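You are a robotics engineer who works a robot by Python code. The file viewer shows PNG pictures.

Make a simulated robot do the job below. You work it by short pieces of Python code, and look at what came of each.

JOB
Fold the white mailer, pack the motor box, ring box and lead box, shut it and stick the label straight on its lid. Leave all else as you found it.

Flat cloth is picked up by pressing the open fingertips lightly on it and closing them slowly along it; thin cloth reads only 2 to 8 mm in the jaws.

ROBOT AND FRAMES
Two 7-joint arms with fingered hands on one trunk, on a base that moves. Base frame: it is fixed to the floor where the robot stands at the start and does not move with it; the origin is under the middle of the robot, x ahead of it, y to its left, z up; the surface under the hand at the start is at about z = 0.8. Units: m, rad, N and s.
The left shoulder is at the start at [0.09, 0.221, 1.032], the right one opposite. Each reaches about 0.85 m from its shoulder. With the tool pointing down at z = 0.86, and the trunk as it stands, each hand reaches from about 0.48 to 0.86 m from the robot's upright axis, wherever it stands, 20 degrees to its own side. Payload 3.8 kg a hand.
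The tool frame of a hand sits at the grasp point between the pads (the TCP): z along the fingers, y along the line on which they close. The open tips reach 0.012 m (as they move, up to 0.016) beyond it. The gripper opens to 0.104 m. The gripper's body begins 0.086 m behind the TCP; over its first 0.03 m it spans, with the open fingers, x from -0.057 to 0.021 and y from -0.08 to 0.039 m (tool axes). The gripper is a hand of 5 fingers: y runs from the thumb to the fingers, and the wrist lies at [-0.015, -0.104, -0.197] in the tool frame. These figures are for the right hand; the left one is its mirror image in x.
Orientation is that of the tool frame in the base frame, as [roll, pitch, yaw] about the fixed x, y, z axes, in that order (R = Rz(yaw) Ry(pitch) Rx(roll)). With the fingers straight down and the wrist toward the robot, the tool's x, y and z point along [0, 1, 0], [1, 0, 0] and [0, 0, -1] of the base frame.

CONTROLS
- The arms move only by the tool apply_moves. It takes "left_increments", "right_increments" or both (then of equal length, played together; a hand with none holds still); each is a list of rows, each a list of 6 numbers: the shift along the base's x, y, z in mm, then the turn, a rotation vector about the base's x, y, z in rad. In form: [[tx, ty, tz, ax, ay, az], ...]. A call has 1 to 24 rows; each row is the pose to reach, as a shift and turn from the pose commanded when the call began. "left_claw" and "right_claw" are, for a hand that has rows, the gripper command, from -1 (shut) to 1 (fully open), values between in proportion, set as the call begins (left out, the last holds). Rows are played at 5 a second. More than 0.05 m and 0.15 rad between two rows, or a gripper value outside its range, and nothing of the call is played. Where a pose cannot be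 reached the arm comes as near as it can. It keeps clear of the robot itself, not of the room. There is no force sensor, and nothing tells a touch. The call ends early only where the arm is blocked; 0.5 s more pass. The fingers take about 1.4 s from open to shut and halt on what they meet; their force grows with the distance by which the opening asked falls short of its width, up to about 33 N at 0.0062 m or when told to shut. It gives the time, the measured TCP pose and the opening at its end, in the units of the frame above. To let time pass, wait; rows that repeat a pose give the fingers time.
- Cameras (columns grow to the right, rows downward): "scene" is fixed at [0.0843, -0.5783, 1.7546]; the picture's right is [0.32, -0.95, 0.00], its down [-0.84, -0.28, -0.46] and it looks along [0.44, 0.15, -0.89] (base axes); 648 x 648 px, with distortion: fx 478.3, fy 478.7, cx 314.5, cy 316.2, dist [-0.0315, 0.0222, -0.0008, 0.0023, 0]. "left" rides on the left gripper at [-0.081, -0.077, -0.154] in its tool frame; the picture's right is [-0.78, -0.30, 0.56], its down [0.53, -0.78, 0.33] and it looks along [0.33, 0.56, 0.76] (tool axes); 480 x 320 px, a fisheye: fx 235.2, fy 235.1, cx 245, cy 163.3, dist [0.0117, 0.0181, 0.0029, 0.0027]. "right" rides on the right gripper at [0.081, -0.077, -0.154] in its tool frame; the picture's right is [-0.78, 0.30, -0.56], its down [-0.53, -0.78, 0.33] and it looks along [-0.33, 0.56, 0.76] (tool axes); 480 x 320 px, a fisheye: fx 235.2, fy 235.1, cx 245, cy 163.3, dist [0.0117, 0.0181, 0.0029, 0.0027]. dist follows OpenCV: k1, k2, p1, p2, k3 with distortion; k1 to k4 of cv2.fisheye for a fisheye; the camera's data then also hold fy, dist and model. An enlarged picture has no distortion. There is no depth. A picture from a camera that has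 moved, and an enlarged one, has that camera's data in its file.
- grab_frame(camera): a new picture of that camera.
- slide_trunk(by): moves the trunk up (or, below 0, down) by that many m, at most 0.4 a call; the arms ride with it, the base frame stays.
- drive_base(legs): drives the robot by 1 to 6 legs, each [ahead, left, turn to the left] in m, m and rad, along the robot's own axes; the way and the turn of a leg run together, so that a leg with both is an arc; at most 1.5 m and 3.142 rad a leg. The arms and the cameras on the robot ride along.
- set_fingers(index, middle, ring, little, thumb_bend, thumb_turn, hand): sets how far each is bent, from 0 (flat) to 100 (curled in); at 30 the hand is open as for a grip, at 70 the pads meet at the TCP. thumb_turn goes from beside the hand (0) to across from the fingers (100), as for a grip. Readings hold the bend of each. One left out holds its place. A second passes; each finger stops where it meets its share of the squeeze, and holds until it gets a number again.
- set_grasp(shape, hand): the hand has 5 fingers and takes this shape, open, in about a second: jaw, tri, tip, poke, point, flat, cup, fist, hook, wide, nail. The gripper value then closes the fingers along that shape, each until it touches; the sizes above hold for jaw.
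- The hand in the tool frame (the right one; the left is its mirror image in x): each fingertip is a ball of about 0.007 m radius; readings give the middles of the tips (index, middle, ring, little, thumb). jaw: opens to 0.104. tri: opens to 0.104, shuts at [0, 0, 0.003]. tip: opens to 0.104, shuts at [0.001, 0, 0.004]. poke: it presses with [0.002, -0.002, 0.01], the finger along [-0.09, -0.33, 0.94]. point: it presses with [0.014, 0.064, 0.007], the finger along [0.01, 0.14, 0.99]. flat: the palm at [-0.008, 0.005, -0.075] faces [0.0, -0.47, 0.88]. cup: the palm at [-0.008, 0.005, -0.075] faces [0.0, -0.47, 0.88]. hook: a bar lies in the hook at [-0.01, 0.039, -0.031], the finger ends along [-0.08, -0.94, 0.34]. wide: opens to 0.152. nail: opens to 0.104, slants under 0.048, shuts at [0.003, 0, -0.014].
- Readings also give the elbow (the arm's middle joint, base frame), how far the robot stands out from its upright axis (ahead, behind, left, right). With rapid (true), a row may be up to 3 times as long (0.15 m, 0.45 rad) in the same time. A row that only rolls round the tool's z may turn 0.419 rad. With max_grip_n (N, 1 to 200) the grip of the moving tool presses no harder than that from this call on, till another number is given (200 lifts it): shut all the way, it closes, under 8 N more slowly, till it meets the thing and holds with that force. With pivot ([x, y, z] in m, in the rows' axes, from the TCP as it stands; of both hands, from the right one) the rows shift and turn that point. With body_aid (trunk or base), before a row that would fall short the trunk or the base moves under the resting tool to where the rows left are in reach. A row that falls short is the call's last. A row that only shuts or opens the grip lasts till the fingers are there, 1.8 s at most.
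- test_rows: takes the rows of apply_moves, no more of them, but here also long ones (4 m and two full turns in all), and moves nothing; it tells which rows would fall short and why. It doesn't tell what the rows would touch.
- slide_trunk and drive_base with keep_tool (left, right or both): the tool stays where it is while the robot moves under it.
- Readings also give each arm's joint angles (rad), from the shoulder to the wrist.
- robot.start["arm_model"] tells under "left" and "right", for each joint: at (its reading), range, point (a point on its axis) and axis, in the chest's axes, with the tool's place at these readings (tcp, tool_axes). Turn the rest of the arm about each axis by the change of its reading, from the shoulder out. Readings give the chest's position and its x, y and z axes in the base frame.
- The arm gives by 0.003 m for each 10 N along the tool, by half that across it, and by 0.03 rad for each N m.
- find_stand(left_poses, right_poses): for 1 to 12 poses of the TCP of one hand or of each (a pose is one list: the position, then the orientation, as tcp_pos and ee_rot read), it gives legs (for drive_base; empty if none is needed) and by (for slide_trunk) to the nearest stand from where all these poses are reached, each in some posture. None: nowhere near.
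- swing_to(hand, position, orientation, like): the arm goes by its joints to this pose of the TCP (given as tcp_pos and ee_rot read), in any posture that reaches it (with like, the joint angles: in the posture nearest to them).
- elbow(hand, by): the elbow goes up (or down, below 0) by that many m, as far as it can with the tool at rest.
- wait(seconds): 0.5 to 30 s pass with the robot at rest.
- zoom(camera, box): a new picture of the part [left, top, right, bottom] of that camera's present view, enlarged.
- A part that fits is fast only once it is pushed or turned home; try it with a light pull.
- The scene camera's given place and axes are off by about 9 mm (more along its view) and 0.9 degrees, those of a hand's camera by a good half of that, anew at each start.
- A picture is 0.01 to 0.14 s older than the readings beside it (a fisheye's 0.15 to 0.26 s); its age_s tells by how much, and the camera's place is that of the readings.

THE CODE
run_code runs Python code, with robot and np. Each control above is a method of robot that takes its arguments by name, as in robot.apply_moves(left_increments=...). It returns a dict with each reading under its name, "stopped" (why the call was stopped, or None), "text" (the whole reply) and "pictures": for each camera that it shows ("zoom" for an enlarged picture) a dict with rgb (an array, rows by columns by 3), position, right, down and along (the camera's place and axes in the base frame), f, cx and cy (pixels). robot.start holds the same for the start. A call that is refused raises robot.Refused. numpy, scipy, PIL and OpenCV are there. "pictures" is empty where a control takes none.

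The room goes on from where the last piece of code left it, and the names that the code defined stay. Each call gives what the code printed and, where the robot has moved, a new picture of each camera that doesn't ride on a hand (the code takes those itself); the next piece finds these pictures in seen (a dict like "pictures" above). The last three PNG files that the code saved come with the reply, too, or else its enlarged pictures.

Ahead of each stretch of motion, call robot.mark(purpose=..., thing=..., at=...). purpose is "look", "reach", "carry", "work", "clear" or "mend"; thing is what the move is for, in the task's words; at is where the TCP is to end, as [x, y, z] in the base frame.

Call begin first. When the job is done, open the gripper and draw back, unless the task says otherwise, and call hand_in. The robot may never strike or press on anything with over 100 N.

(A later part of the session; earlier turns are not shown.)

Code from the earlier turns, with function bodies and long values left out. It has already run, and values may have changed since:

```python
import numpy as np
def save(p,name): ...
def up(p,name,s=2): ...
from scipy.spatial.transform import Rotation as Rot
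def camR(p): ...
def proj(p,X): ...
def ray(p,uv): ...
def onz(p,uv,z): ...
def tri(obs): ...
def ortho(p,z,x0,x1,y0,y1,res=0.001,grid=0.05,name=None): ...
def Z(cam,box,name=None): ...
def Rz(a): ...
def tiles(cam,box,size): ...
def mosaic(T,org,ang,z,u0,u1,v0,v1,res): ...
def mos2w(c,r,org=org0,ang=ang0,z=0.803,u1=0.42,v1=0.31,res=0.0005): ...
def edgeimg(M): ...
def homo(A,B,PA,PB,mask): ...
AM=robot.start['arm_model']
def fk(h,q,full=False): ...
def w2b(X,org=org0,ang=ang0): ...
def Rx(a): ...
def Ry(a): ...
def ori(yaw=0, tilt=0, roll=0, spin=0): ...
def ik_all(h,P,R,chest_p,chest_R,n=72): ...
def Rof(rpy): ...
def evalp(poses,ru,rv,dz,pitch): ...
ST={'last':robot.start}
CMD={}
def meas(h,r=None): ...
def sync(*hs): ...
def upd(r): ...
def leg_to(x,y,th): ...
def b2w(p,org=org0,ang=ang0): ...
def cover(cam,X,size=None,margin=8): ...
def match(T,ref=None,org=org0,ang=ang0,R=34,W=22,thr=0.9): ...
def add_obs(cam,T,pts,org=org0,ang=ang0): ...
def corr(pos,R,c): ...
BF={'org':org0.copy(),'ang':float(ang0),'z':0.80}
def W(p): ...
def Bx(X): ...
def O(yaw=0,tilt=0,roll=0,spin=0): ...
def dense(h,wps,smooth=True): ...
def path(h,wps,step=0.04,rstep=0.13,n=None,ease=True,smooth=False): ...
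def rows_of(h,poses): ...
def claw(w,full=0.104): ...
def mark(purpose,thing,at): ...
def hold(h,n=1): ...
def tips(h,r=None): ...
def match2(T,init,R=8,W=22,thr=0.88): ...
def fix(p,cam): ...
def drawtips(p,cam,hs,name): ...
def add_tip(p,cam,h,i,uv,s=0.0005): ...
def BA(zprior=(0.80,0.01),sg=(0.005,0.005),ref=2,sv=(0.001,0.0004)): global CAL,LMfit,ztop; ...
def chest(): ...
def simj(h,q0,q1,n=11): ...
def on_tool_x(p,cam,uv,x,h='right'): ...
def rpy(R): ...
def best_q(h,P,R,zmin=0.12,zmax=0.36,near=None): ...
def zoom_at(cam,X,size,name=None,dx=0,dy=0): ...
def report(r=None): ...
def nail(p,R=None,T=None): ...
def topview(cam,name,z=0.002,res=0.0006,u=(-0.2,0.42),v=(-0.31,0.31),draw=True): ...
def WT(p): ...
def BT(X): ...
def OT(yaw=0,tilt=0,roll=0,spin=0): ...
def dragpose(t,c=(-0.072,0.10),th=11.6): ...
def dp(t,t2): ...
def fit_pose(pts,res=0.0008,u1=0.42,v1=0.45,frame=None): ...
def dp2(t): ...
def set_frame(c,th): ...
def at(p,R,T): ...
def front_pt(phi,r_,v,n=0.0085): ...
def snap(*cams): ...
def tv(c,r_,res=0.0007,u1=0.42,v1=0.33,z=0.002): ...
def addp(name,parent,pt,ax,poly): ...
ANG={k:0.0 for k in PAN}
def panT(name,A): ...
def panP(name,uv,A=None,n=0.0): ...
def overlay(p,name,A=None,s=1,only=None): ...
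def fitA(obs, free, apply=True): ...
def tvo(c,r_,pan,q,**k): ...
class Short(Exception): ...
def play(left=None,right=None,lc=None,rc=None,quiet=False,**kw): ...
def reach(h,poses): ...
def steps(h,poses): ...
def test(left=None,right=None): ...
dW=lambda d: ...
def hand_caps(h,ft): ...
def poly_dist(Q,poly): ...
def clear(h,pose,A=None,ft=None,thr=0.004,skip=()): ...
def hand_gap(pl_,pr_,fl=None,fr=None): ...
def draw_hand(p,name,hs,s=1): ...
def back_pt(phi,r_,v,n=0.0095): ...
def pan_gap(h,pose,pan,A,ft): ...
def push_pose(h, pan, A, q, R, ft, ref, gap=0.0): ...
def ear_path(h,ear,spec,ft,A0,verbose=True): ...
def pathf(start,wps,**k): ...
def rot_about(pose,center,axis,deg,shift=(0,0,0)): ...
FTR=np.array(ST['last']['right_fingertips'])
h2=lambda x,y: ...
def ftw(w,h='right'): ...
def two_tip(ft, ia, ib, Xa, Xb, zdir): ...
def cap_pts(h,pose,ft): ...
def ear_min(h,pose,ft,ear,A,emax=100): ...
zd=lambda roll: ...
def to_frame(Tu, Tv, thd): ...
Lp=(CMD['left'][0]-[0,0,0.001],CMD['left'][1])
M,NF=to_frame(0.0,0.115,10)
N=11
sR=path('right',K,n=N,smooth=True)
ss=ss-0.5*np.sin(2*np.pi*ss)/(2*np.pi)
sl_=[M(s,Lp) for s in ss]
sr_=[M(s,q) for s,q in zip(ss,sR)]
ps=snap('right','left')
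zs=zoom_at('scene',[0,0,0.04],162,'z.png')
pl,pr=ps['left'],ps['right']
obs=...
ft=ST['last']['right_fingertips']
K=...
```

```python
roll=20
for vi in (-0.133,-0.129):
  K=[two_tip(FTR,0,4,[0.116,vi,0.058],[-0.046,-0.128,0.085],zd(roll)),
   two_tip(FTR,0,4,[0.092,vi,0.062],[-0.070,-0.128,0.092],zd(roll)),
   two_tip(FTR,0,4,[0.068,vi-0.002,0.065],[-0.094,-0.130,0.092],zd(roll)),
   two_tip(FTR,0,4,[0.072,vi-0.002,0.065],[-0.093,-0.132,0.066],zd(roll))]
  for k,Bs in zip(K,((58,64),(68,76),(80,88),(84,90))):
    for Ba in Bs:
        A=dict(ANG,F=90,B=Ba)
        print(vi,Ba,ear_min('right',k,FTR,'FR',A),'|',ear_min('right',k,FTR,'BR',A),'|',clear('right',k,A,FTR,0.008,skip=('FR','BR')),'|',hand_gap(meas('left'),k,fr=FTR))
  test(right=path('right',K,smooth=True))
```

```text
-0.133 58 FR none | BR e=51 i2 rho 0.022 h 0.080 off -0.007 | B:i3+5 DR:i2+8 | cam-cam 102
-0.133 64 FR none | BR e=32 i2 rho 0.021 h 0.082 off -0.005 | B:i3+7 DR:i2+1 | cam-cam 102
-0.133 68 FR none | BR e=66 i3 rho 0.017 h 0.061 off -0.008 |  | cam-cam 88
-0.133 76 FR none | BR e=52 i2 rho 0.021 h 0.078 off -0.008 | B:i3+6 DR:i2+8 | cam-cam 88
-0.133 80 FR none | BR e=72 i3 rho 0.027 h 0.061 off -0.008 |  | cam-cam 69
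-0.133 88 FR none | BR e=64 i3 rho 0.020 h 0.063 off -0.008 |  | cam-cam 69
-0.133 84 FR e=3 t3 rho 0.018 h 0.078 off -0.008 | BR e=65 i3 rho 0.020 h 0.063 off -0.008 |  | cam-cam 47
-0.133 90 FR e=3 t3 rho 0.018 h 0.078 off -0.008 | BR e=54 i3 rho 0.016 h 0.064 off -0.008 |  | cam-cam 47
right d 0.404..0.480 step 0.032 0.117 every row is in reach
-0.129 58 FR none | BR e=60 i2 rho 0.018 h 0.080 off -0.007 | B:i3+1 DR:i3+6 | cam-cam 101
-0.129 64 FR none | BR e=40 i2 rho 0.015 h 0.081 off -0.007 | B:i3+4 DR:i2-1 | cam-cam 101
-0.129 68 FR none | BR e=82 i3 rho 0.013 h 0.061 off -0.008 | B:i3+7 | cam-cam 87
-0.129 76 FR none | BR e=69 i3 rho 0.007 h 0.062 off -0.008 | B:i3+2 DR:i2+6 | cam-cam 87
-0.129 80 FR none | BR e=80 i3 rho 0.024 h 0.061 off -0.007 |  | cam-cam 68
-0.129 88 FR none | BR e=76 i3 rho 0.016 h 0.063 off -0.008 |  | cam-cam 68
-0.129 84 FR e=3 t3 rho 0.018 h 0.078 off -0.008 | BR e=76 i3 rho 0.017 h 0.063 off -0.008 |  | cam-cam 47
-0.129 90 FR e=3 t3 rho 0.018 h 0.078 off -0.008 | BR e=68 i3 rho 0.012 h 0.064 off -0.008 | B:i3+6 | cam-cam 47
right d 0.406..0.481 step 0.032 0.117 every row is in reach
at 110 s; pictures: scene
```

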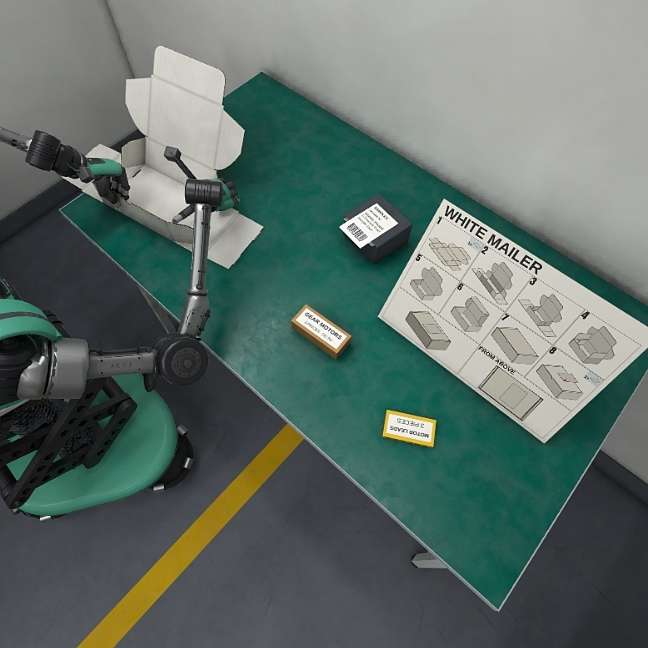

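```python
vi=-0.136
K=[two_tip(FTR,0,4,[0.115,vi,0.058],[-0.047,-0.130,0.085],zd(20)),
   two_tip(FTR,0,4,[0.092,vi,0.062],[-0.070,-0.129,0.093],zd(20)),
   two_tip(FTR,0,4,[0.065,vi-0.003,0.064],[-0.097,-0.132,0.092],zd(20))]
sR=path('right',K[:1],n=3)+pathf(K[0],K[1:],n=5); test(right=sR)
mark('work','white mailer: back wall upright',K[-1][0])
r=play(right=sR)
print(tips('left'),tips('right'))
ps=snap('right','left'); zs=zoom_at('scene',[0,0,0.04],162,'z.png')
```

```text
right d 0.426..0.475 step 0.011 0.090 every row is in reach
left tcp [-0.0761  0.0384  0.0531] err mm [ 1.1 -0.4  0.8] rot [-0.003 -0.002 -0.005] w 0.0 q [ 1.66  0.98 -1.31  2.32  1.03 -1.56  1.46] elb [-0.19  0.4   0.21]
right tcp [-0.0193 -0.1334  0.0634] err mm [-1.5 -0.  -0.2] rot [ 0.001 -0.003 -0.004] w 0.1519 q [ 1.2   0.5  -0.73  1.83  0.93 -1.58  0.91] elb [-0.33 -0.38  0.1 ]
[[-0.0733  0.0326  0.051 ]
 [-0.0733  0.0508  0.0485]
 [-0.0736  0.0655  0.0499]
 [-0.0696  0.0806  0.0609]
 [-0.0867  0.0389  0.0522]] [[ 0.0648 -0.1407  0.0645]
 [ 0.062  -0.1556  0.0576]
 [ 0.0606 -0.1714  0.0544]
 [ 0.0555 -0.1964  0.0687]
 [-0.0986 -0.1317  0.092 ]]
at 112 s; pictures: scene, r.png, l.png, z.png
```

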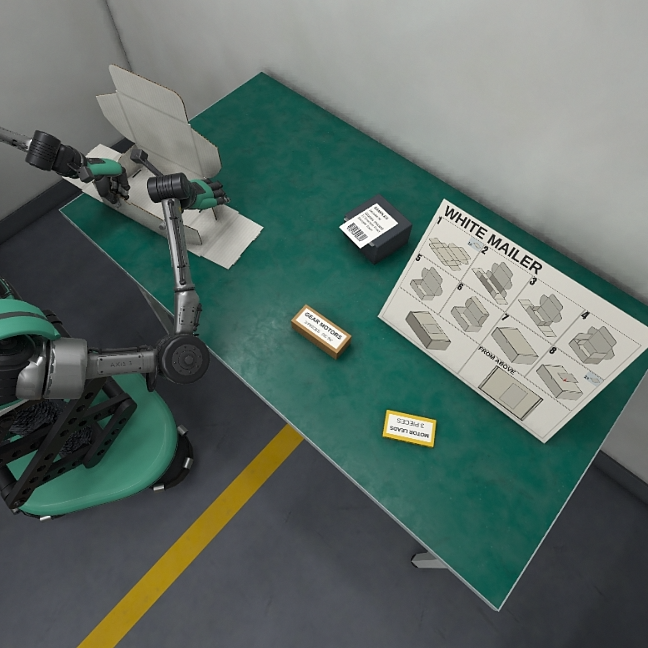

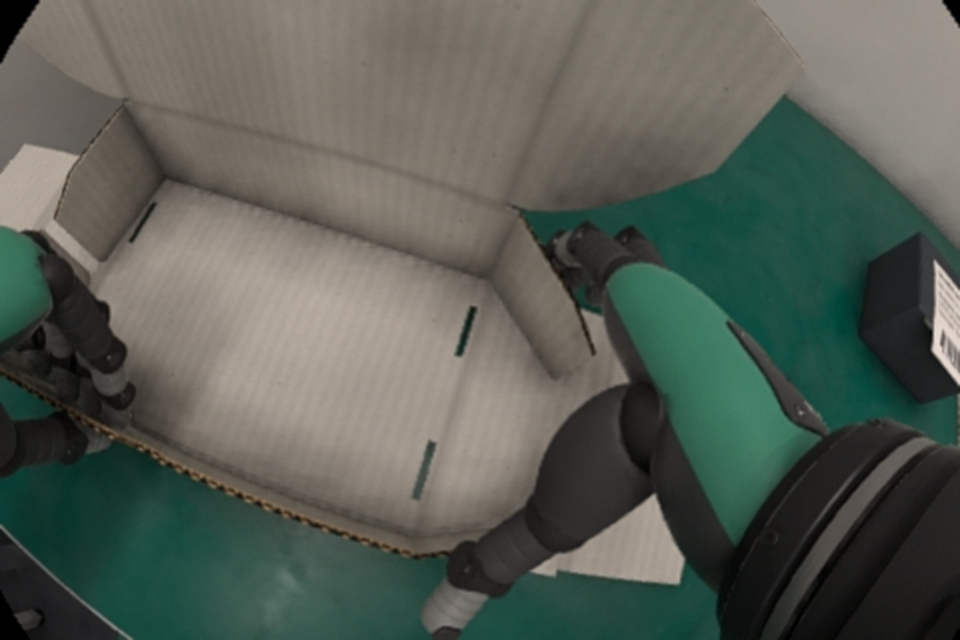

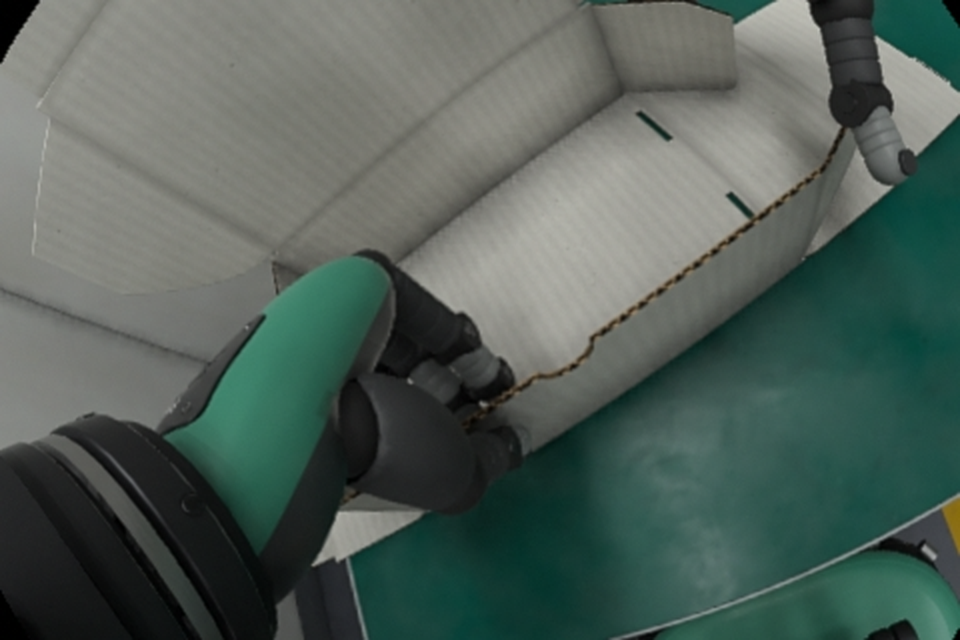

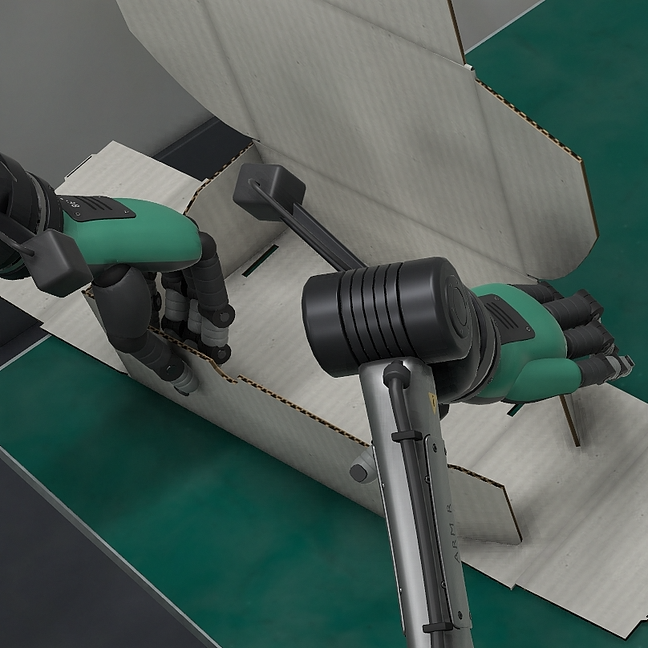

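```python
pl,pr=ps['left'],ps['right']
obs=[(zs,(260,260),'base',(0.042,0.115)),(zs,(253,141),'B',(0.1578,0.119)),(zs,(112,141),'IL',(0.074,0.284)),(zs,(626,638),'IR',(-0.074,-0.284)),(zs,(84,291),'F',(-0.1578,0.119)),(zs,(503,486),'FR',(-0.1397,-0.194)),
(pl,h2(654,125),'base',(0.042,-0.115)),(pr,h2(465,331),'base',(0.042,-0.115)),(pr,h2(423,470),'base',(-0.042,-0.115)),(pr,h2(143,222),'base',(0.042,0.115)),(pr,h2(520,208),'B',(0.1578,-0.119)),(pr,h2(594,353),'BR',(0.1397,-0.194)),(pl,h2(733,15),'BR',(0.1397,-0.194)),(pr,h2(415,556),'F',(-0.1578,-0.119)),
(pl,h2(33,252),'DL',(0.2825,0.1797)),(pl,h2(116,295),'DL',(0.2265,0.1797)),(pl,h2(45,110),'lid',(0.314,0.111)),(zs,(468,66),'lid',(0.314,-0.111)),(zs,(582,160),'DR',(0.2825,-0.1797)),(zs,(598,238),'DR',(0.2265,-0.1797)),(pr,h2(55,219),'BL',(0.1397,0.194))]
ANG['B']=88
fitA(obs,['du','dv','th','F','B','BR','FR','lid','DR','BL','DL'])
overlay(zs,'z.png'); overlay(pl,'l.png',s=2)
print(tips('right')); ft=ST['last']['right_fingertips']
print(ear_min('right',meas('right'),ft,'BR',ANG))
for q in ((0.2265,0.1797),(0.19,0.157),(0.172,0.139),(0.2825,0.1797)): print(panP('DL',q,ANG))
```

```text
{'du': -1.2, 'dv': -0.4, 'th': -0.1, 'F': 90.7, 'B': 92.2, 'BR': 41.4, 'FR': 23.0, 'lid': -4.1, 'DR': -0.3, 'BL': 83.7, 'DL': 10.5} res mm [2.3 2.6 1.6 2.6 3.1 0.9 3.6 2.6 2.4 3.3 1.6 1.8 3.2 3.4 1.  4.2 3.3 2.1 0.9 1.6 2.3]
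frame in T [-0.0034  0.1186  0.0007] 13.10160759652993
[[ 0.0662 -0.1401  0.0645]
 [ 0.0635 -0.1551  0.0576]
 [ 0.0621 -0.1709  0.0544]
 [ 0.0571 -0.1958  0.0687]
 [-0.0972 -0.1314  0.092 ]]
BR e=48 i3 rho 0.023 h 0.064 off -0.007
[0.0668 0.1785 0.1478]
[0.0697 0.1562 0.1112]
[0.0724 0.1385 0.0931]
[0.0688 0.1785 0.2038]
at 112 s; pictures: z.png, l.png
```

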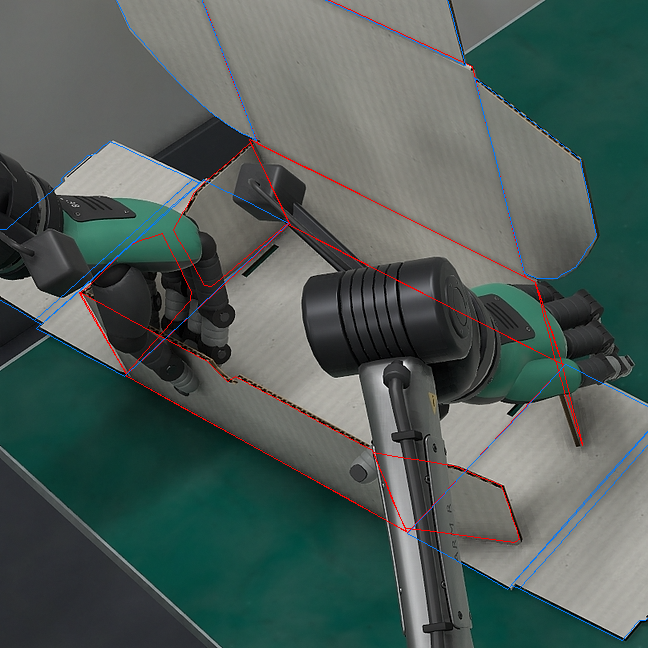

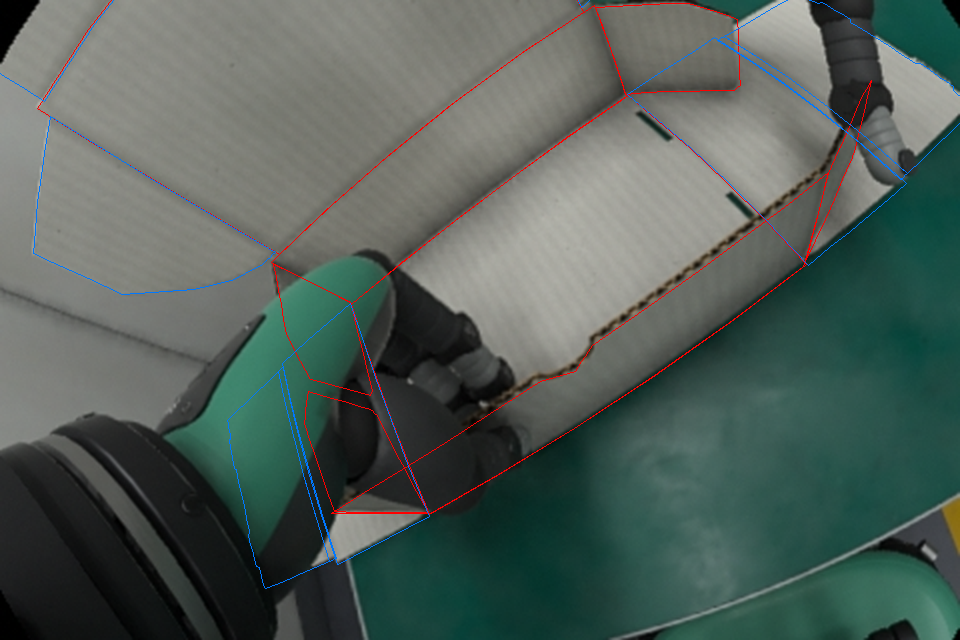

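```python
for (ut,vt,zt) in ((-0.091,-0.124,0.066),(-0.090,-0.126,0.067),(-0.089,-0.129,0.066),(-0.090,-0.122,0.070)):
    ui=ut+np.sqrt(0.165**2-(vt+0.140)**2)
    k=two_tip(FTR,0,4,[ui,-0.140,0.0645],[ut,vt,zt],zd(20))
    for Ba in (85,88):
        A=dict(ANG,B=Ba,F=91.5)
        print(round(ui,4),ut,vt,zt,Ba,ear_min('right',k,FTR,'FR',A),'|',ear_min('right',k,FTR,'BR',A),'|',clear('right',k,A,FTR,0.008,skip=('BR',)),'|',hand_gap(meas('left'),k,fr=FTR))
```

```text
0.0732 -0.091 -0.124 0.066 85 FR e=4 t3 rho 0.010 h 0.078 off -0.008 | BR e=53 i2 rho 0.032 h 0.079 off -0.008 | F:t3+4 FR:t2+2 | cam-cam 42
0.0732 -0.091 -0.124 0.066 88 FR e=4 t3 rho 0.010 h 0.078 off -0.008 | BR e=47 i2 rho 0.030 h 0.080 off -0.007 | F:t3+4 FR:t2+2 | cam-cam 42
0.0744 -0.09 -0.126 0.067 85 FR e=7 t3 rho 0.012 h 0.079 off -0.008 | BR e=51 i2 rho 0.032 h 0.079 off -0.008 | F:t3+4 FR:t3+3 | cam-cam 45
0.0744 -0.09 -0.126 0.067 88 FR e=7 t3 rho 0.012 h 0.079 off -0.008 | BR e=45 i2 rho 0.030 h 0.080 off -0.007 | F:t3+4 FR:t3+3 | cam-cam 45
0.0756 -0.089 -0.129 0.066 85 FR e=11 t3 rho 0.014 h 0.078 off -0.008 | BR e=49 i2 rho 0.031 h 0.079 off -0.008 | F:t3+5 FR:t3+3 | cam-cam 47
0.0756 -0.089 -0.129 0.066 88 FR e=11 t3 rho 0.014 h 0.078 off -0.008 | BR e=43 i2 rho 0.029 h 0.080 off -0.007 | F:t3+5 FR:t3+3 | cam-cam 47
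0.074 -0.09 -0.122 0.07 85 FR e=5 t3 rho 0.007 h 0.079 off -0.007 | BR e=51 i2 rho 0.032 h 0.079 off -0.007 | F:t3+2 FR:t3+1 | cam-cam 45
0.074 -0.09 -0.122 0.07 88 FR e=5 t3 rho 0.007 h 0.079 off -0.007 | BR e=45 i2 rho 0.030 h 0.080 off -0.007 | F:t3+2 FR:t3+1 | cam-cam 45
at 112 s; pictures: none, as the robot has not moved
```

```python
GR=two_tip(FTR,0,4,[0.0765,-0.139,0.0645],[-0.088,-0.124,0.066],zd(20))
Gm=two_tip(FTR,0,4,[0.070,-0.140,0.0645],[-0.095,-0.126,0.072],zd(20))
mark('work','white mailer: hold front and back walls upright',GR[0])
sR=path('right',[Gm,GR],n=4,smooth=True); test(right=sR)
r=play(right=sR)
print(tips('right'),r['right_fingertips'])
wO=0.07; ftO=ftw(wO,'left')
def Lpose(v,z,tilt,yaw=-90,u=-0.004,ft=None,i=1):
    return at([u,v,z],O(yaw,tilt),(ftO if ft is None else ft)[i])
for yaw,tilt in ((-90,75),(-75,75),(-65,75),(-75,65)):
    S0=Lpose(0.30,-0.028,tilt,yaw)
    wl=[(W([-0.085,0.045,0.115]),O(-5,-3,-6)),(W([-0.075,0.20,0.13]),O(-40,25)),Lpose(0.335,0.04,tilt-12,yaw+8,-0.03),Lpose(0.32,-0.02,tilt,yaw,-0.01),S0]
    sL=path('left',wl,step=0.045,rstep=0.145,smooth=True); print(yaw,tilt,len(sL)); test(left=sL)
ps=snap('right','left')
```

```text
right d 0.403..0.418 step 0.008 0.046 every row is in reach
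left tcp [-0.0755  0.0391  0.0531] err mm [ 0.6 -0.1  0.8] rot [-0.002 -0.004 -0.005] w 0.0 q [ 1.66  0.98 -1.31  2.32  1.03 -1.56  1.46] elb [-0.19  0.4   0.21]
right tcp [-0.0075 -0.1296  0.0549] err mm [-2.4 -0.1  4.2] rot [0.002 0.006 0.006] w 0.1519 q [ 1.13  0.53 -0.75  1.93  0.78 -1.46  0.95] elb [-0.34 -0.38  0.08]
[[ 0.0746 -0.1392  0.0682]
 [ 0.0729 -0.1548  0.0619]
 [ 0.0714 -0.1706  0.0586]
 [ 0.0632 -0.1951  0.0723]
 [-0.0909 -0.1244  0.0719]] [[0.006, 0.0823, -0.0139], [-0.011, 0.0827, -0.0133], [-0.027, 0.0833, -0.0157], [-0.0462, 0.078, -0.0371], [0.0001, -0.0838, -0.0162]]
-90 75 19
left d 0.223..0.634 step 0.041 0.135 left hand would fall short: row 5, 6, 7, 8, 9, 10, 11, 12, 13, 14, 15, 16, 17, 18, 19 (row 5: joint 4 at its end (1 is at the shoulder); short by 0.026 m and 0.122 rad; the last pose is in reach with the trunk moved by -0.1 m; with body_aid the robot looks for a place from which the rows are in reach)
-75 75 17
left d 0.223..0.591 step 0.042 0.140 left hand would fall short: row 5, 6, 7, 8, 9, 10, 11, 12, 13, 14, 15, 16, 17 (row 5: joint 4 at its end (1 is at the shoulder); short by 0.029 m and 0.122 rad; another posture of the arm reaches the last pose; with body_aid the robot looks for a place from which the rows are in reach)
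-65 75 16
left d 0.222..0.561 step 0.044 0.142 left hand would fall short: row 4, 5, 6, 7, 8, 9, 10, 11, 12, 13, 14, 15, 16 (row 4: joint 4 at its end (1 is at the shoulder); short by 0.004 m and 0.017 rad; another posture of the arm reaches the last pose; with body_aid the robot looks for a place from which the rows are in reach)
-75 65 16
left d 0.222..0.571 step 0.047 0.139 left hand would fall short: row 5, 6, 7, 8, 9, 10, 11, 12, 13, 14, 15, 16 (row 5: joint 4 at its end (1 is at the shoulder); short by 0.028 m and 0.122 rad; another posture of the arm reaches the last pose; with body_aid the robot looks for a place from which the rows are in reach)
at 113 s; pictures: scene, r.png, l.png
```

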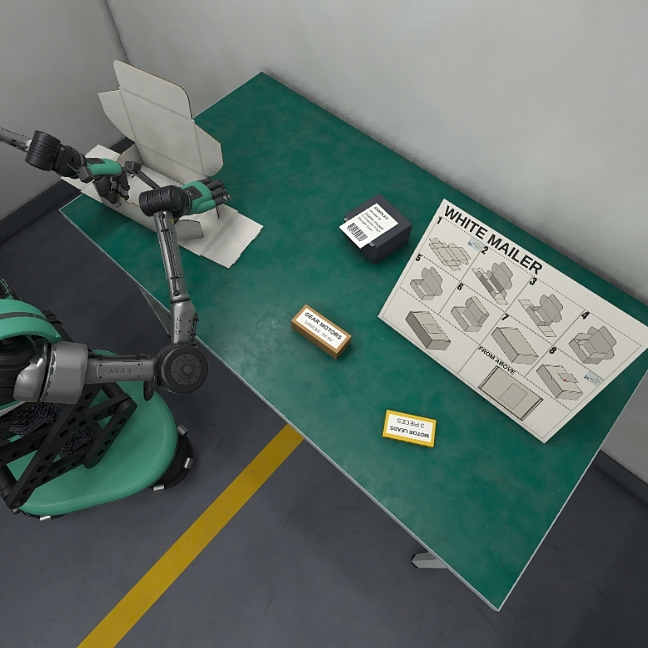

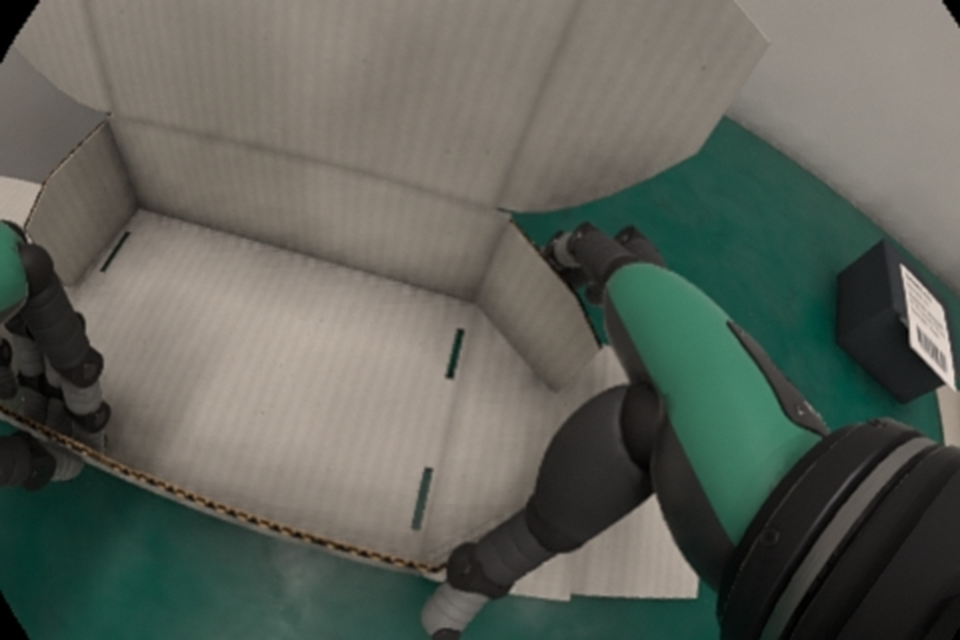

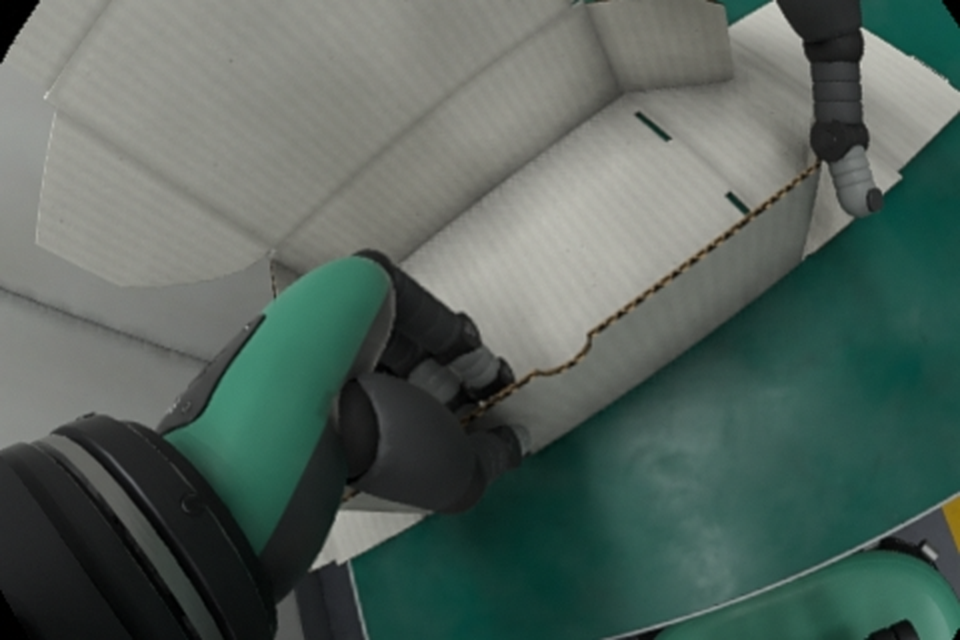

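```python
for yaw,tilt in ((-90,55),(-75,55),(-75,65),(-65,65),(-65,75),(-55,70)):
    S0=Lpose(0.30,-0.028,tilt,yaw)
    wl=[(W([-0.08,0.045,0.115]),O(-5,-10,-6)),(W([-0.035,0.17,0.135]),O(-50,-5)),(W([-0.03,0.30,0.08]),O(-70,30)),Lpose(0.32,-0.005,tilt-5,yaw,-0.01),S0]
    sL=path('left',wl,step=0.045,rstep=0.145,smooth=True); print(yaw,tilt,len(sL)); test(left=sL)
```

```text
-90 55 19
left d 0.311..0.598 step 0.041 0.137 left hand would fall short: row 16, 17, 18, 19 (row 16: joint 3, 5 at its end (1 is at the shoulder); short by 0.011 m and 0.035 rad; another posture of the arm reaches the last pose; with body_aid the robot looks for a place from which the rows are in reach)
-75 55 18
left d 0.311..0.550 step 0.041 0.138 left hand would fall short: row 16, 17, 18 (row 16: joint 3, 5 at its end (1 is at the shoulder); short by 0.009 m and 0.017 rad; another posture of the arm reaches the last pose; with body_aid the robot looks for a place from which the rows are in reach)
-75 65 19
left d 0.311..0.571 step 0.041 0.139 left hand would fall short: row 16, 17, 18, 19 (row 16: joint 3, 5 at its end (1 is at the shoulder); short by 0.005 m and 0.017 rad; another posture of the arm reaches the last pose; with body_aid the robot looks for a place from which the rows are in reach)
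-65 65 19
left d 0.311..0.538 step 0.041 0.139 left hand would fall short: row 17, 18, 19 (row 17: joint 3, 5 at its end (1 is at the shoulder); short by 0.018 m and 0.07 rad; another posture of the arm reaches the last pose; with body_aid the robot looks for a place from which the rows are in reach)
-65 75 20
left d 0.311..0.561 step 0.042 0.142 left hand would fall short: row 17, 18, 19, 20 (row 17: joint 3, 5 at its end (1 is at the shoulder); short by 0.017 m and 0.087 rad; another posture of the arm reaches the last pose; with body_aid the robot looks for a place from which the rows are in reach)
-55 70 20
left d 0.311..0.517 step 0.042 0.139 left hand would fall short: row 19, 20 (row 19: joint 1, 3 at its end (1 is at the shoulder); short by 0.009 m and 0.035 rad; another posture of the arm reaches the last pose; with body_aid the robot looks for a place from which the rows are in reach)
at 113 s; pictures: scene
```

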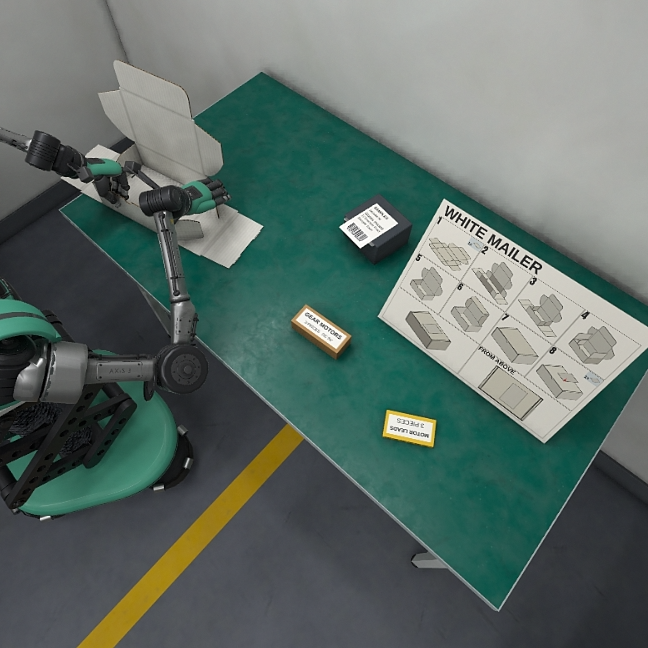

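```python
print(AM['left']['range'])
def show(h,pose,lab,k=6):
    o,d=ik_all(h,*pose,*chest(),36); print(lab,'d %.3f'%d,len(o))
    for br in (-1,1):
        oo=[x for x in o if np.sign(x[1][5])==br and x[1][1]<1.6]; oo.sort(key=lambda x:Bx(x[2])[2])
        for x in oo[::max(1,len(oo)//k)]: print('   m %.2f'%x[0],np.round(x[1],2),'elb',np.round(Bx(x[2]),2))
show('left',Lpose(0.27,-0.02,65,-75),'start 65/-75')
show('left',Lpose(0.27,-0.02,65,-45),'start 65/-45')
show('left',Lpose(0.19,0.11,70,-80),'mid')
show('left',Lpose(0.06,0.092,33,-90),'horizontal')
show('left',Lpose(0.105,0.035,-5,-90),'pinch')
```

```text
[[-1.15192, 2.96706], [-0.40143, 2.56563], [-2.56563, 2.56563], [0.03491, 2.51327], [-2.86234, 2.86234], [-2.00713, 2.00713], [-3.00197, 3.00197]]
start 65/-75 d 0.550 27
   m 0.06 [ 0.47  0.31  0.83  1.17  1.84 -1.95 -1.53] elb [-0.33  0.31 -0.02]
   m 0.22 [ 0.33  0.46  0.59  1.17  2.12 -1.79 -1.61] elb [-0.35  0.36 -0.01]
   m 0.36 [ 0.22  0.64  0.37  1.17  2.4  -1.64 -1.72] elb [-0.36  0.4   0.01]
   m 0.17 [ 0.16  0.84  0.13  1.17  2.69 -1.54 -1.87] elb [-0.37  0.44  0.05]
   m 0.05 [ 0.58  1.3  -0.98  1.17 -2.81 -1.52 -2.31] elb [-0.31  0.48  0.15]
   m 0.35 [ 1.38  1.31 -2.04  1.17 -2.51 -1.6  -2.47] elb [-0.28  0.47  0.18]
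   m 0.06 [ 0.47  0.31  0.83  1.17 -1.3   1.95  1.61] elb [-0.33  0.31 -0.02]
   m 0.22 [ 0.33  0.46  0.59  1.17 -1.03  1.79  1.54] elb [-0.35  0.36 -0.01]
   m 0.36 [ 0.22  0.64  0.37  1.17 -0.74  1.64  1.42] elb [-0.36  0.4   0.01]
   m 0.46 [ 0.16  0.84  0.13  1.17 -0.45  1.54  1.27] elb [-0.37  0.44  0.05]
   m 0.52 [ 0.16  1.04 -0.16  1.17 -0.14  1.49  1.1 ] elb [-0.35  0.46  0.09]
   m 0.51 [ 0.34  1.23 -0.61  1.17  0.17  1.49  0.92] elb [-0.33  0.48  0.13]
   m 0.46 [ 0.97  1.33 -1.5   1.17  0.48  1.55  0.74] elb [-0.3   0.48  0.17]
   m 0.12 [ 1.66  1.25 -2.45  1.17  0.77  1.66  0.6 ] elb [-0.26  0.46  0.2 ]
start 65/-45 d 0.450 40
   m 0.35 [ 0.19 -0.05  0.94  1.72  1.81 -1.48 -1.53] elb [-0.43  0.23 -0.05]
   m 0.44 [ 0.08  0.04  0.83  1.72  1.94 -1.36 -1.57] elb [-0.45  0.26 -0.05]
   m 0.54 [-0.02  0.13  0.73  1.72  2.08 -1.25 -1.63] elb [-0.47  0.3  -0.04]
   m 0.63 [-0.1   0.24  0.64  1.72  2.23 -1.15 -1.7 ] elb [-0.48  0.33 -0.03]
   m 0.47 [-0.19  0.36  0.56  1.72  2.39 -1.05 -1.79] elb [-0.49  0.36 -0.01]
   m 0.09 [-0.33  0.6   0.42  1.72  2.78 -0.92 -2.05] elb [-0.49  0.42  0.03]
   m 0.22 [-0.58  1.13  0.18  1.72 -2.64 -0.96 -2.66] elb [-0.43  0.5   0.14]
   m 0.11 [-0.7   1.41  0.08  1.72 -2.28 -1.12 -2.89] elb [-0.38  0.51  0.19]
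   m 0.35 [ 0.19 -0.05  0.94  1.72 -1.33  1.48  1.61] elb [-0.43  0.23 -0.05]
   m 0.21 [ 0.43 -0.19  1.18  1.72 -1.57  1.73  1.64] elb [-0.37  0.18 -0.05]
   m 0.64 [-0.1   0.24  0.64  1.72 -0.91  1.15  1.44] elb [-0.48  0.33 -0.03]
   m 0.88 [-0.26  0.48  0.49  1.72 -0.57  0.98  1.23] elb [-0.49  0.39  0.01]
   m 0.69 [-0.46  0.86  0.29  1.72  0.08  0.89  0.78] elb [-0.47  0.47  0.08]
   m 0.51 [-0.64  1.27  0.13  1.72  0.69  1.03  0.36] elb [-0.41  0.51  0.17]
mid d 0.474 37
   m 0.22 [ 0.5   0.18  0.72  1.6   1.95 -1.78 -1.16] elb [-0.32  0.27 -0.03]
   m 0.33 [ 0.42  0.28  0.62  1.6   2.07 -1.68 -1.21] elb [-0.34  0.31 -0.03]
   m 0.11 [ 0.59  0.08  0.82  1.6   1.83 -1.9  -1.12] elb [-0.3   0.24 -0.03]
   m 0.43 [ 0.34  0.39  0.53  1.6   2.2  -1.57 -1.27] elb [-0.35  0.34 -0.02]
   m 0.52 [ 0.27  0.51  0.45  1.6   2.33 -1.48 -1.35] elb [-0.36  0.37 -0.01]
   m 0.40 [ 0.21  0.63  0.37  1.6   2.47 -1.4  -1.43] elb [-0.37  0.4   0.01]
   m 0.25 [ 0.15  0.76  0.29  1.6   2.61 -1.34 -1.53] elb [-0.37  0.42  0.03]
   m 0.09 [ 0.11  0.88  0.21  1.6   2.77 -1.28 -1.64] elb [-0.37  0.45  0.06]
   m 0.02 [ 0.18  1.41 -0.33  1.6  -2.85 -1.27 -2.13] elb [-0.33  0.5   0.18]
   m 0.18 [ 1.03  1.51 -1.29  1.6  -2.69 -1.31 -2.25] elb [-0.32  0.5   0.21]
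   m 0.22 [ 0.5   0.18  0.72  1.6  -1.19  1.78  1.99] elb [-0.32  0.27 -0.03]
   m 0.11 [ 0.59  0.08  0.82  1.6  -1.31  1.9   2.02] elb [-0.3   0.24 -0.03]
   m 0.52 [ 0.27  0.51  0.45  1.6  -0.82  1.48  1.8 ] elb [-0.36  0.37 -0.01]
   m 0.67 [ 0.15  0.76  0.29  1.6  -0.53  1.34  1.61] elb [-0.37  0.42  0.03]
   m 0.76 [ 0.07  1.01  0.13  1.6  -0.21  1.25  1.38] elb [-0.37  0.47  0.09]
   m 0.77 [ 0.06  1.28 -0.09  1.6   0.13  1.24  1.13] elb [-0.35  0.49  0.15]
   m 0.70 [ 1.03  1.51 -1.29  1.6   0.46  1.31  0.89] elb [-0.32  0.5   0.21]
horizontal d 0.430 34
   m 0.11 [ 0.71  0.2   0.34  1.81  1.43 -1.9  -0.91] elb [-0.26  0.26 -0.01]
   m 0.37 [ 0.63  0.48  0.17  1.81  1.66 -1.64 -0.91] elb [-0.28  0.33  0.01]
   m 0.62 [ 0.61  0.77 -0.02  1.81  1.9  -1.38 -0.96] elb [-0.28  0.4   0.05]
   m 0.69 [ 0.67  1.05 -0.27  1.81  2.17 -1.15 -1.08] elb [-0.28  0.45  0.11]
   m 0.36 [ 1.07  1.3  -0.83  1.81  2.51 -0.97 -1.29] elb [-0.28  0.47  0.18]
   m 0.09 [ 2.44 -0.27  2.41  1.81 -1.41 -1.91 -2.58] elb [-0.19  0.11  0.38]
   m 0.11 [ 0.71  0.2   0.34  1.81 -1.72  1.9   2.23] elb [-0.26  0.26 -0.01]
   m 0.37 [ 0.63  0.48  0.17  1.81 -1.48  1.64  2.24] elb [-0.28  0.33  0.01]
   m 0.62 [ 0.61  0.77 -0.02  1.81 -1.24  1.38  2.18] elb [-0.28  0.4   0.05]
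   m 0.85 [ 0.67  1.05 -0.27  1.81 -0.97  1.15  2.06] elb [-0.28  0.45  0.11]
   m 1.04 [ 1.07  1.3  -0.83  1.81 -0.63  0.97  1.85] elb [-0.28  0.47  0.18]
   m 0.38 [ 2.25  1.32 -2.19  1.81 -0.22  0.86  1.56] elb [-0.27  0.47  0.26]
   m 0.03 [ 2.53 -0.15  2.53  1.81  1.61  1.78  0.55] elb [-0.19  0.14  0.41]
pinch d 0.421 31
   m 0.00 [ 0.84  0.52 -0.04  1.85  1.22 -2.01 -0.78] elb [-0.23  0.33  0.04]
   m 0.13 [ 0.86  0.67 -0.14  1.85  1.35 -1.88 -0.74] elb [-0.23  0.36  0.06]
   m 0.26 [ 0.9   0.81 -0.27  1.85  1.47 -1.75 -0.72] elb [-0.24  0.39  0.09]
   m 0.39 [ 0.97  0.95 -0.42  1.85  1.58 -1.62 -0.71] elb [-0.24  0.42  0.12]
   m 0.52 [ 1.11  1.08 -0.63  1.85  1.7  -1.49 -0.72] elb [-0.24  0.44  0.15]
   m 0.65 [ 1.36  1.18 -0.95  1.85  1.81 -1.36 -0.75] elb [-0.24  0.45  0.19]
   m 0.77 [ 1.74  1.24 -1.4   1.85  1.94 -1.23 -0.79] elb [-0.24  0.46  0.23]
   m 0.65 [ 2.18  1.22 -1.91  1.85  2.08 -1.11 -0.85] elb [-0.24  0.45  0.27]
   m 0.25 [ 2.51  1.15 -2.32  1.85  2.23 -1.   -0.93] elb [-0.24  0.45  0.31]
   m 0.02 [ 2.68 -0.36  2.55  1.85 -1.86 -1.31 -2.38] elb [-0.24  0.09  0.43]
   m 0.00 [ 0.84  0.52 -0.04  1.85 -1.92  2.01  2.36] elb [-0.23  0.33  0.04]
   m 0.13 [ 0.86  0.67 -0.14  1.85 -1.8   1.88  2.4 ] elb [-0.23  0.36  0.06]
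   m 0.26 [ 0.9   0.81 -0.27  1.85 -1.68  1.75  2.42] elb [-0.24  0.39  0.09]
   m 0.39 [ 0.97  0.95 -0.42  1.85 -1.56  1.62  2.43] elb [-0.24  0.42  0.12]
   m 0.52 [ 1.11  1.08 -0.63  1.85 -1.45  1.49  2.42] elb [-0.24  0.44  0.15]
   m 0.61 [ 1.36  1.18 -0.95  1.85 -1.33  1.36  2.4 ] elb [-0.24  0.45  0.19]
   m 0.65 [ 1.74  1.24 -1.4   1.85 -1.2   1.23  2.35] elb [-0.24  0.46  0.23]
   m 0.65 [ 2.18  1.22 -1.91  1.85 -1.06  1.11  2.29] elb [-0.24  0.45  0.27]
   m 0.25 [ 2.51  1.15 -2.32  1.85 -0.91  1.    2.21] elb [-0.24  0.45  0.31]
   m 0.02 [ 2.68 -0.36  2.55  1.85  1.29  1.31  0.76] elb [-0.24  0.09  0.43]
at 113 s; pictures: none, as the robot has not moved
```

```python
def fk(h,q):
    m=AM[h]; R=np.eye(3); t=np.zeros(3); pts=[]
    for i in range(7):
        p=np.array(m['point'][i]); pts.append(R@p+t); G=Rot.from_rotvec(np.array(m['axis'][i])/np.linalg.norm(m['axis'][i])*(q[i]-m['at'][i])).as_matrix()
        t=t+R@(p-G@p); R=R@G
    cp,cR=chest()
    return cR@(R@np.array(m['tcp'])+t)+cp, cR@R@np.array(m['tool_axes']).T, np.array(pts)@cR.T+cp
def qnow(h): return np.array(ST['last'][h+'_joint angles'])
P,R,_=fk('left',qnow('left')); print((P-meas('left')[0])*1000,Rot.from_matrix(R@meas('left')[1].T).magnitude())
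def near_q(h,pose,q0,wt=1):
    o,d=ik_all(h,*pose,*chest(),144); return min(o,key=lambda x:np.abs((x[1]-q0)*wt).sum())[1]
def ypr(R):
    Rb=Rz(-BF['ang'])@R; z=Rb[:,2]; y=Rb[:,1]; return np.round(z,2),np.round(y,2)
A1=(W([-0.08,0.05,0.125]),O(-8,-10,-6)); A2=(W([-0.05,0.15,0.145]),O(-40,-8))
PRE=Lpose(0.345,0.0,62,-75,-0.015)
qb=near_q('left',PRE,np.array([0.27,0.55,0.45,1.2,2.3,-1.68,-1.66])); print(qb)
for A_,q0 in ((A1,qnow('left')),(A2,qnow('left')+[0,0.1,0,-0.1,0.4,0.2,-1.0])):
    qa=near_q('left',A_,q0); print('qa',qa)
    for t in np.linspace(0,1,11):
        P,R,pts=fk('left',qa+(qb-qa)*t); print('  ',np.round(Bx(P),3),*ypr(R),'elb',np.round(BT(pts[3]),2),clear('left',(P,R),ft=ftO,thr=0.02),hand_gap((P,R),meas('right'),fl=ftO))
```

```text
[ 0.8308 -0.7361  0.3976] 0.0022674834924421776
[ 0.2672  0.7333  0.5043  1.0153  2.3391 -1.8218 -1.6597]
qa [ 1.8999  1.0185 -1.3062  2.2561  1.3553 -1.5798  1.3276]
   [-0.08   0.05   0.125] [-0.19 -0.08 -0.98] [ 0.97 -0.16 -0.17] elb [-0.29  0.48  0.26]  cam-cam 67
   [-0.073  0.053  0.128] [-0.3  -0.03 -0.95] [ 0.9  -0.34 -0.27] elb [-0.28  0.47  0.23]  cam-cam 76
   [-0.065  0.062  0.13 ] [-0.39 -0.01 -0.92] [ 0.78 -0.53 -0.32] elb [-0.28  0.47  0.21]  cam-cam 100
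   [-0.054  0.076  0.129] [-0.45 -0.02 -0.89] [ 0.64 -0.71 -0.31] elb [-0.28  0.46  0.18]  cam-cam 137
   [-0.041  0.096  0.123] [-0.49 -0.08 -0.87] [ 0.49 -0.85 -0.2 ] elb [-0.29  0.46  0.15]  i1-cam 156
   [-0.028  0.124  0.11 ] [-0.5  -0.18 -0.85] [ 0.37 -0.93 -0.02] elb [-0.3   0.46  0.12] DL:palm+7 i1-cam 184
   [-0.016  0.158  0.091] [-0.48 -0.33 -0.81] [ 0.28 -0.94  0.21] elb [-0.32  0.46  0.1 ] FL:m3+19 BL:r3+5 DL:palm-1 i2-cam 221
   [-0.008  0.199  0.065] [-0.41 -0.51 -0.76] [ 0.24 -0.86  0.45] elb [-0.35  0.45  0.08]  i2-cam 269
   [-0.006  0.247  0.034] [-0.27 -0.69 -0.68] [ 0.21 -0.73  0.65] elb [-0.37  0.45  0.06] IL:t3-9 m2-cam 326
   [-0.013  0.304  0.   ] [-0.05 -0.82 -0.58] [ 0.18 -0.57  0.8 ] elb [-0.41  0.45  0.04] IL:m3+16 i3-t3 391
   [-0.033  0.369 -0.033] [ 0.23 -0.85 -0.47] [ 0.12 -0.45  0.88] elb [-0.44  0.45  0.03]  i3-t3 459
qa [ 1.8764  1.3405 -1.2302  2.1716  1.6014 -1.3992  0.3823]
   [-0.05   0.15   0.145] [-0.11  0.09 -0.99] [ 0.76 -0.64 -0.14] elb [-0.37  0.52  0.25]  cam-cam 185
   [-0.038  0.15   0.149] [-0.13  0.09 -0.99] [ 0.65 -0.74 -0.16] elb [-0.36  0.51  0.24]  i1-cam 190
   [-0.027  0.151  0.151] [-0.15  0.06 -0.99] [ 0.53 -0.84 -0.13] elb [-0.34  0.51  0.22]  i1-cam 190
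   [-0.016  0.155  0.148] [-0.18 -0.01 -0.98] [ 0.4  -0.92 -0.06] elb [-0.33  0.5   0.2 ] DL:palm+18 i1-cam 195
   [-0.006  0.164  0.141] [-0.2  -0.11 -0.97] [ 0.28 -0.96  0.05] elb [-0.33  0.49  0.18] DL:palm+2 i1-cam 207
   [0.004 0.179 0.128] [-0.21 -0.24 -0.95] [ 0.19 -0.96  0.2 ] elb [-0.33  0.49  0.15] DL:l1-5 i2-cam 227
   [0.011 0.201 0.108] [-0.21 -0.39 -0.9 ] [ 0.13 -0.92  0.37] elb [-0.34  0.48  0.12] DL:l2-9 i2-cam 256
   [0.014 0.231 0.081] [-0.18 -0.55 -0.81] [ 0.1  -0.83  0.54] elb [-0.36  0.47  0.1 ]  m2-cam 294
   [0.01  0.27  0.048] [-0.1  -0.7  -0.71] [ 0.1  -0.71  0.69] elb [-0.38  0.46  0.07] IL:t3+6 m2-cam 342
   [-0.005  0.316  0.009] [ 0.04 -0.81 -0.59] [ 0.11 -0.58  0.81] elb [-0.41  0.46  0.05]  m2-cam 400
   [-0.033  0.369 -0.033] [ 0.23 -0.85 -0.47] [ 0.12 -0.45  0.88] elb [-0.44  0.45  0.03]  i3-t3 459
at 113 s; pictures: none, as the robot has not moved
```

```python
A3=(W([-0.075,0.25,0.14]),O(-55,-2))
PRE=Lpose(0.335,0.025,62,-75,-0.02)
qb=near_q('left',PRE,np.array([0.27,0.6,0.42,1.2,2.3,-1.68,-1.66])); print(qb)
for q0 in (np.array([1.9,1.3,-1.3,2.1,1.7,-1.4,0.1]),np.array([1.5,1.3,-1.0,2.1,1.6,-1.4,0.0])):
    qa=near_q('left',A3,q0); print('qa',qa)
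    for t in np.linspace(0,1,11):
        P,R,pts=fk('left',qa+(qb-qa)*t); print('  ',np.round(Bx(P),3),*ypr(R),'elb',np.round(BT(pts[3]),2),clear('left',(P,R),ft=ftO,thr=0.025))
wl=[A1,(W([-0.06,0.14,0.145]),O(-36,-10)),A3]
sL=path('left',wl,step=0.04,rstep=0.145,smooth=True); test(left=sL); print(len(sL))
for q in sL: print(np.round(Bx(q[0]),3),clear('left',q,ft=ftw(0.04,'left'),thr=0.012),'|',clear('left',q,ft=ftO,thr=0.012),hand_gap(q,meas('right'),fl=ftO))
```

```text
[ 0.2315  0.6718  0.6126  1.1709  2.2938 -1.7969 -1.5437]
qa [ 1.9175  1.7536 -1.3072  2.1869  1.9216 -1.2593 -0.2779]
   [-0.075  0.25   0.14 ] [-0.02  0.03 -1.  ] [ 0.57 -0.82 -0.03] elb [-0.49  0.53  0.25] 
   [-0.056  0.243  0.154] [ 0.01  0.06 -1.  ] [ 0.46 -0.89 -0.05] elb [-0.46  0.53  0.25] 
   [-0.039  0.23   0.164] [ 0.03  0.04 -1.  ] [ 0.33 -0.94 -0.03] elb [-0.43  0.53  0.25] 
   [-0.025  0.216  0.171] [ 0.04 -0.02 -1.  ] [ 0.2  -0.98  0.03] elb [-0.4   0.53  0.23] 
   [-0.012  0.206  0.172] [ 0.04 -0.12 -0.99] [ 0.09 -0.99  0.13] elb [-0.38  0.52  0.21] 
   [-0.001  0.204  0.167] [ 0.03 -0.26 -0.97] [ 0.   -0.97  0.26] elb [-0.37  0.51  0.18] DL:l2+20
   [0.008 0.213 0.154] [ 0.01 -0.41 -0.91] [-0.05 -0.91  0.41] elb [-0.36  0.5   0.15] DL:l2+10
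   [0.013 0.234 0.129] [ 0.   -0.56 -0.83] [-0.05 -0.83  0.56] elb [-0.37  0.49  0.11] DL:l3+20
   [0.011 0.266 0.093] [ 0.03 -0.7  -0.72] [-0.02 -0.72  0.7 ] elb [-0.39  0.47  0.08] 
   [-0.004  0.309  0.047] [ 0.1  -0.8  -0.59] [ 0.04 -0.59  0.81] elb [-0.41  0.46  0.05] 
   [-0.038  0.359 -0.008] [ 0.23 -0.85 -0.47] [ 0.12 -0.45  0.88] elb [-0.45  0.44  0.02] 
qa [ 1.545   1.7879 -0.9746  2.1869  1.9786 -1.1911 -0.3068]
   [-0.075  0.25   0.14 ] [-0.02  0.03 -1.  ] [ 0.57 -0.82 -0.03] elb [-0.5   0.53  0.27] 
   [-0.056  0.239  0.151] [ 0.01  0.03 -1.  ] [ 0.46 -0.89 -0.02] elb [-0.46  0.53  0.26] 
   [-0.039  0.228  0.16 ] [ 0.02 -0.01 -1.  ] [ 0.34 -0.94  0.02] elb [-0.44  0.53  0.25] 
   [-0.024  0.218  0.165] [ 0.03 -0.08 -1.  ] [ 0.23 -0.97  0.09] elb [-0.41  0.53  0.23] 
   [-0.011  0.215  0.166] [ 0.03 -0.19 -0.98] [ 0.13 -0.97  0.19] elb [-0.39  0.52  0.2 ] DL:l2+23
   [-0.     0.219  0.16 ] [ 0.02 -0.31 -0.95] [ 0.06 -0.95  0.31] elb [-0.38  0.51  0.17] DL:l2+16
   [0.008 0.232 0.145] [ 0.02 -0.45 -0.89] [ 0.02 -0.89  0.45] elb [-0.38  0.5   0.14] DL:l3+19
   [0.012 0.254 0.121] [ 0.02 -0.58 -0.81] [ 0.01 -0.81  0.58] elb [-0.38  0.49  0.11] 
   [0.008 0.284 0.087] [ 0.06 -0.71 -0.71] [ 0.03 -0.71  0.71] elb [-0.4   0.47  0.07] 
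   [-0.007  0.32   0.043] [ 0.12 -0.8  -0.59] [ 0.07 -0.58  0.81] elb [-0.42  0.46  0.05] 
   [-0.038  0.359 -0.008] [ 0.23 -0.85 -0.47] [ 0.12 -0.45  0.88] elb [-0.45  0.44  0.02] 
left d 0.309..0.339 step 0.036 0.131 every row is in reach
10
[-0.078  0.041  0.088]  |  cam-cam 46
[-0.079  0.047  0.117]  |  cam-cam 60
[-0.08   0.055  0.129]  |  cam-cam 75
[-0.074  0.074  0.137]  |  cam-cam 96
[-0.066  0.1    0.142]  |  cam-cam 124
[-0.06   0.129  0.145]  |  cam-cam 156
[-0.061  0.157  0.145]  |  cam-cam 193
[-0.064  0.187  0.144]  |  i1-cam 222
[-0.069  0.218  0.143]  |  i1-cam 249
[-0.075  0.25   0.14 ]  |  i1-cam 278
at 113 s; pictures: scene
```

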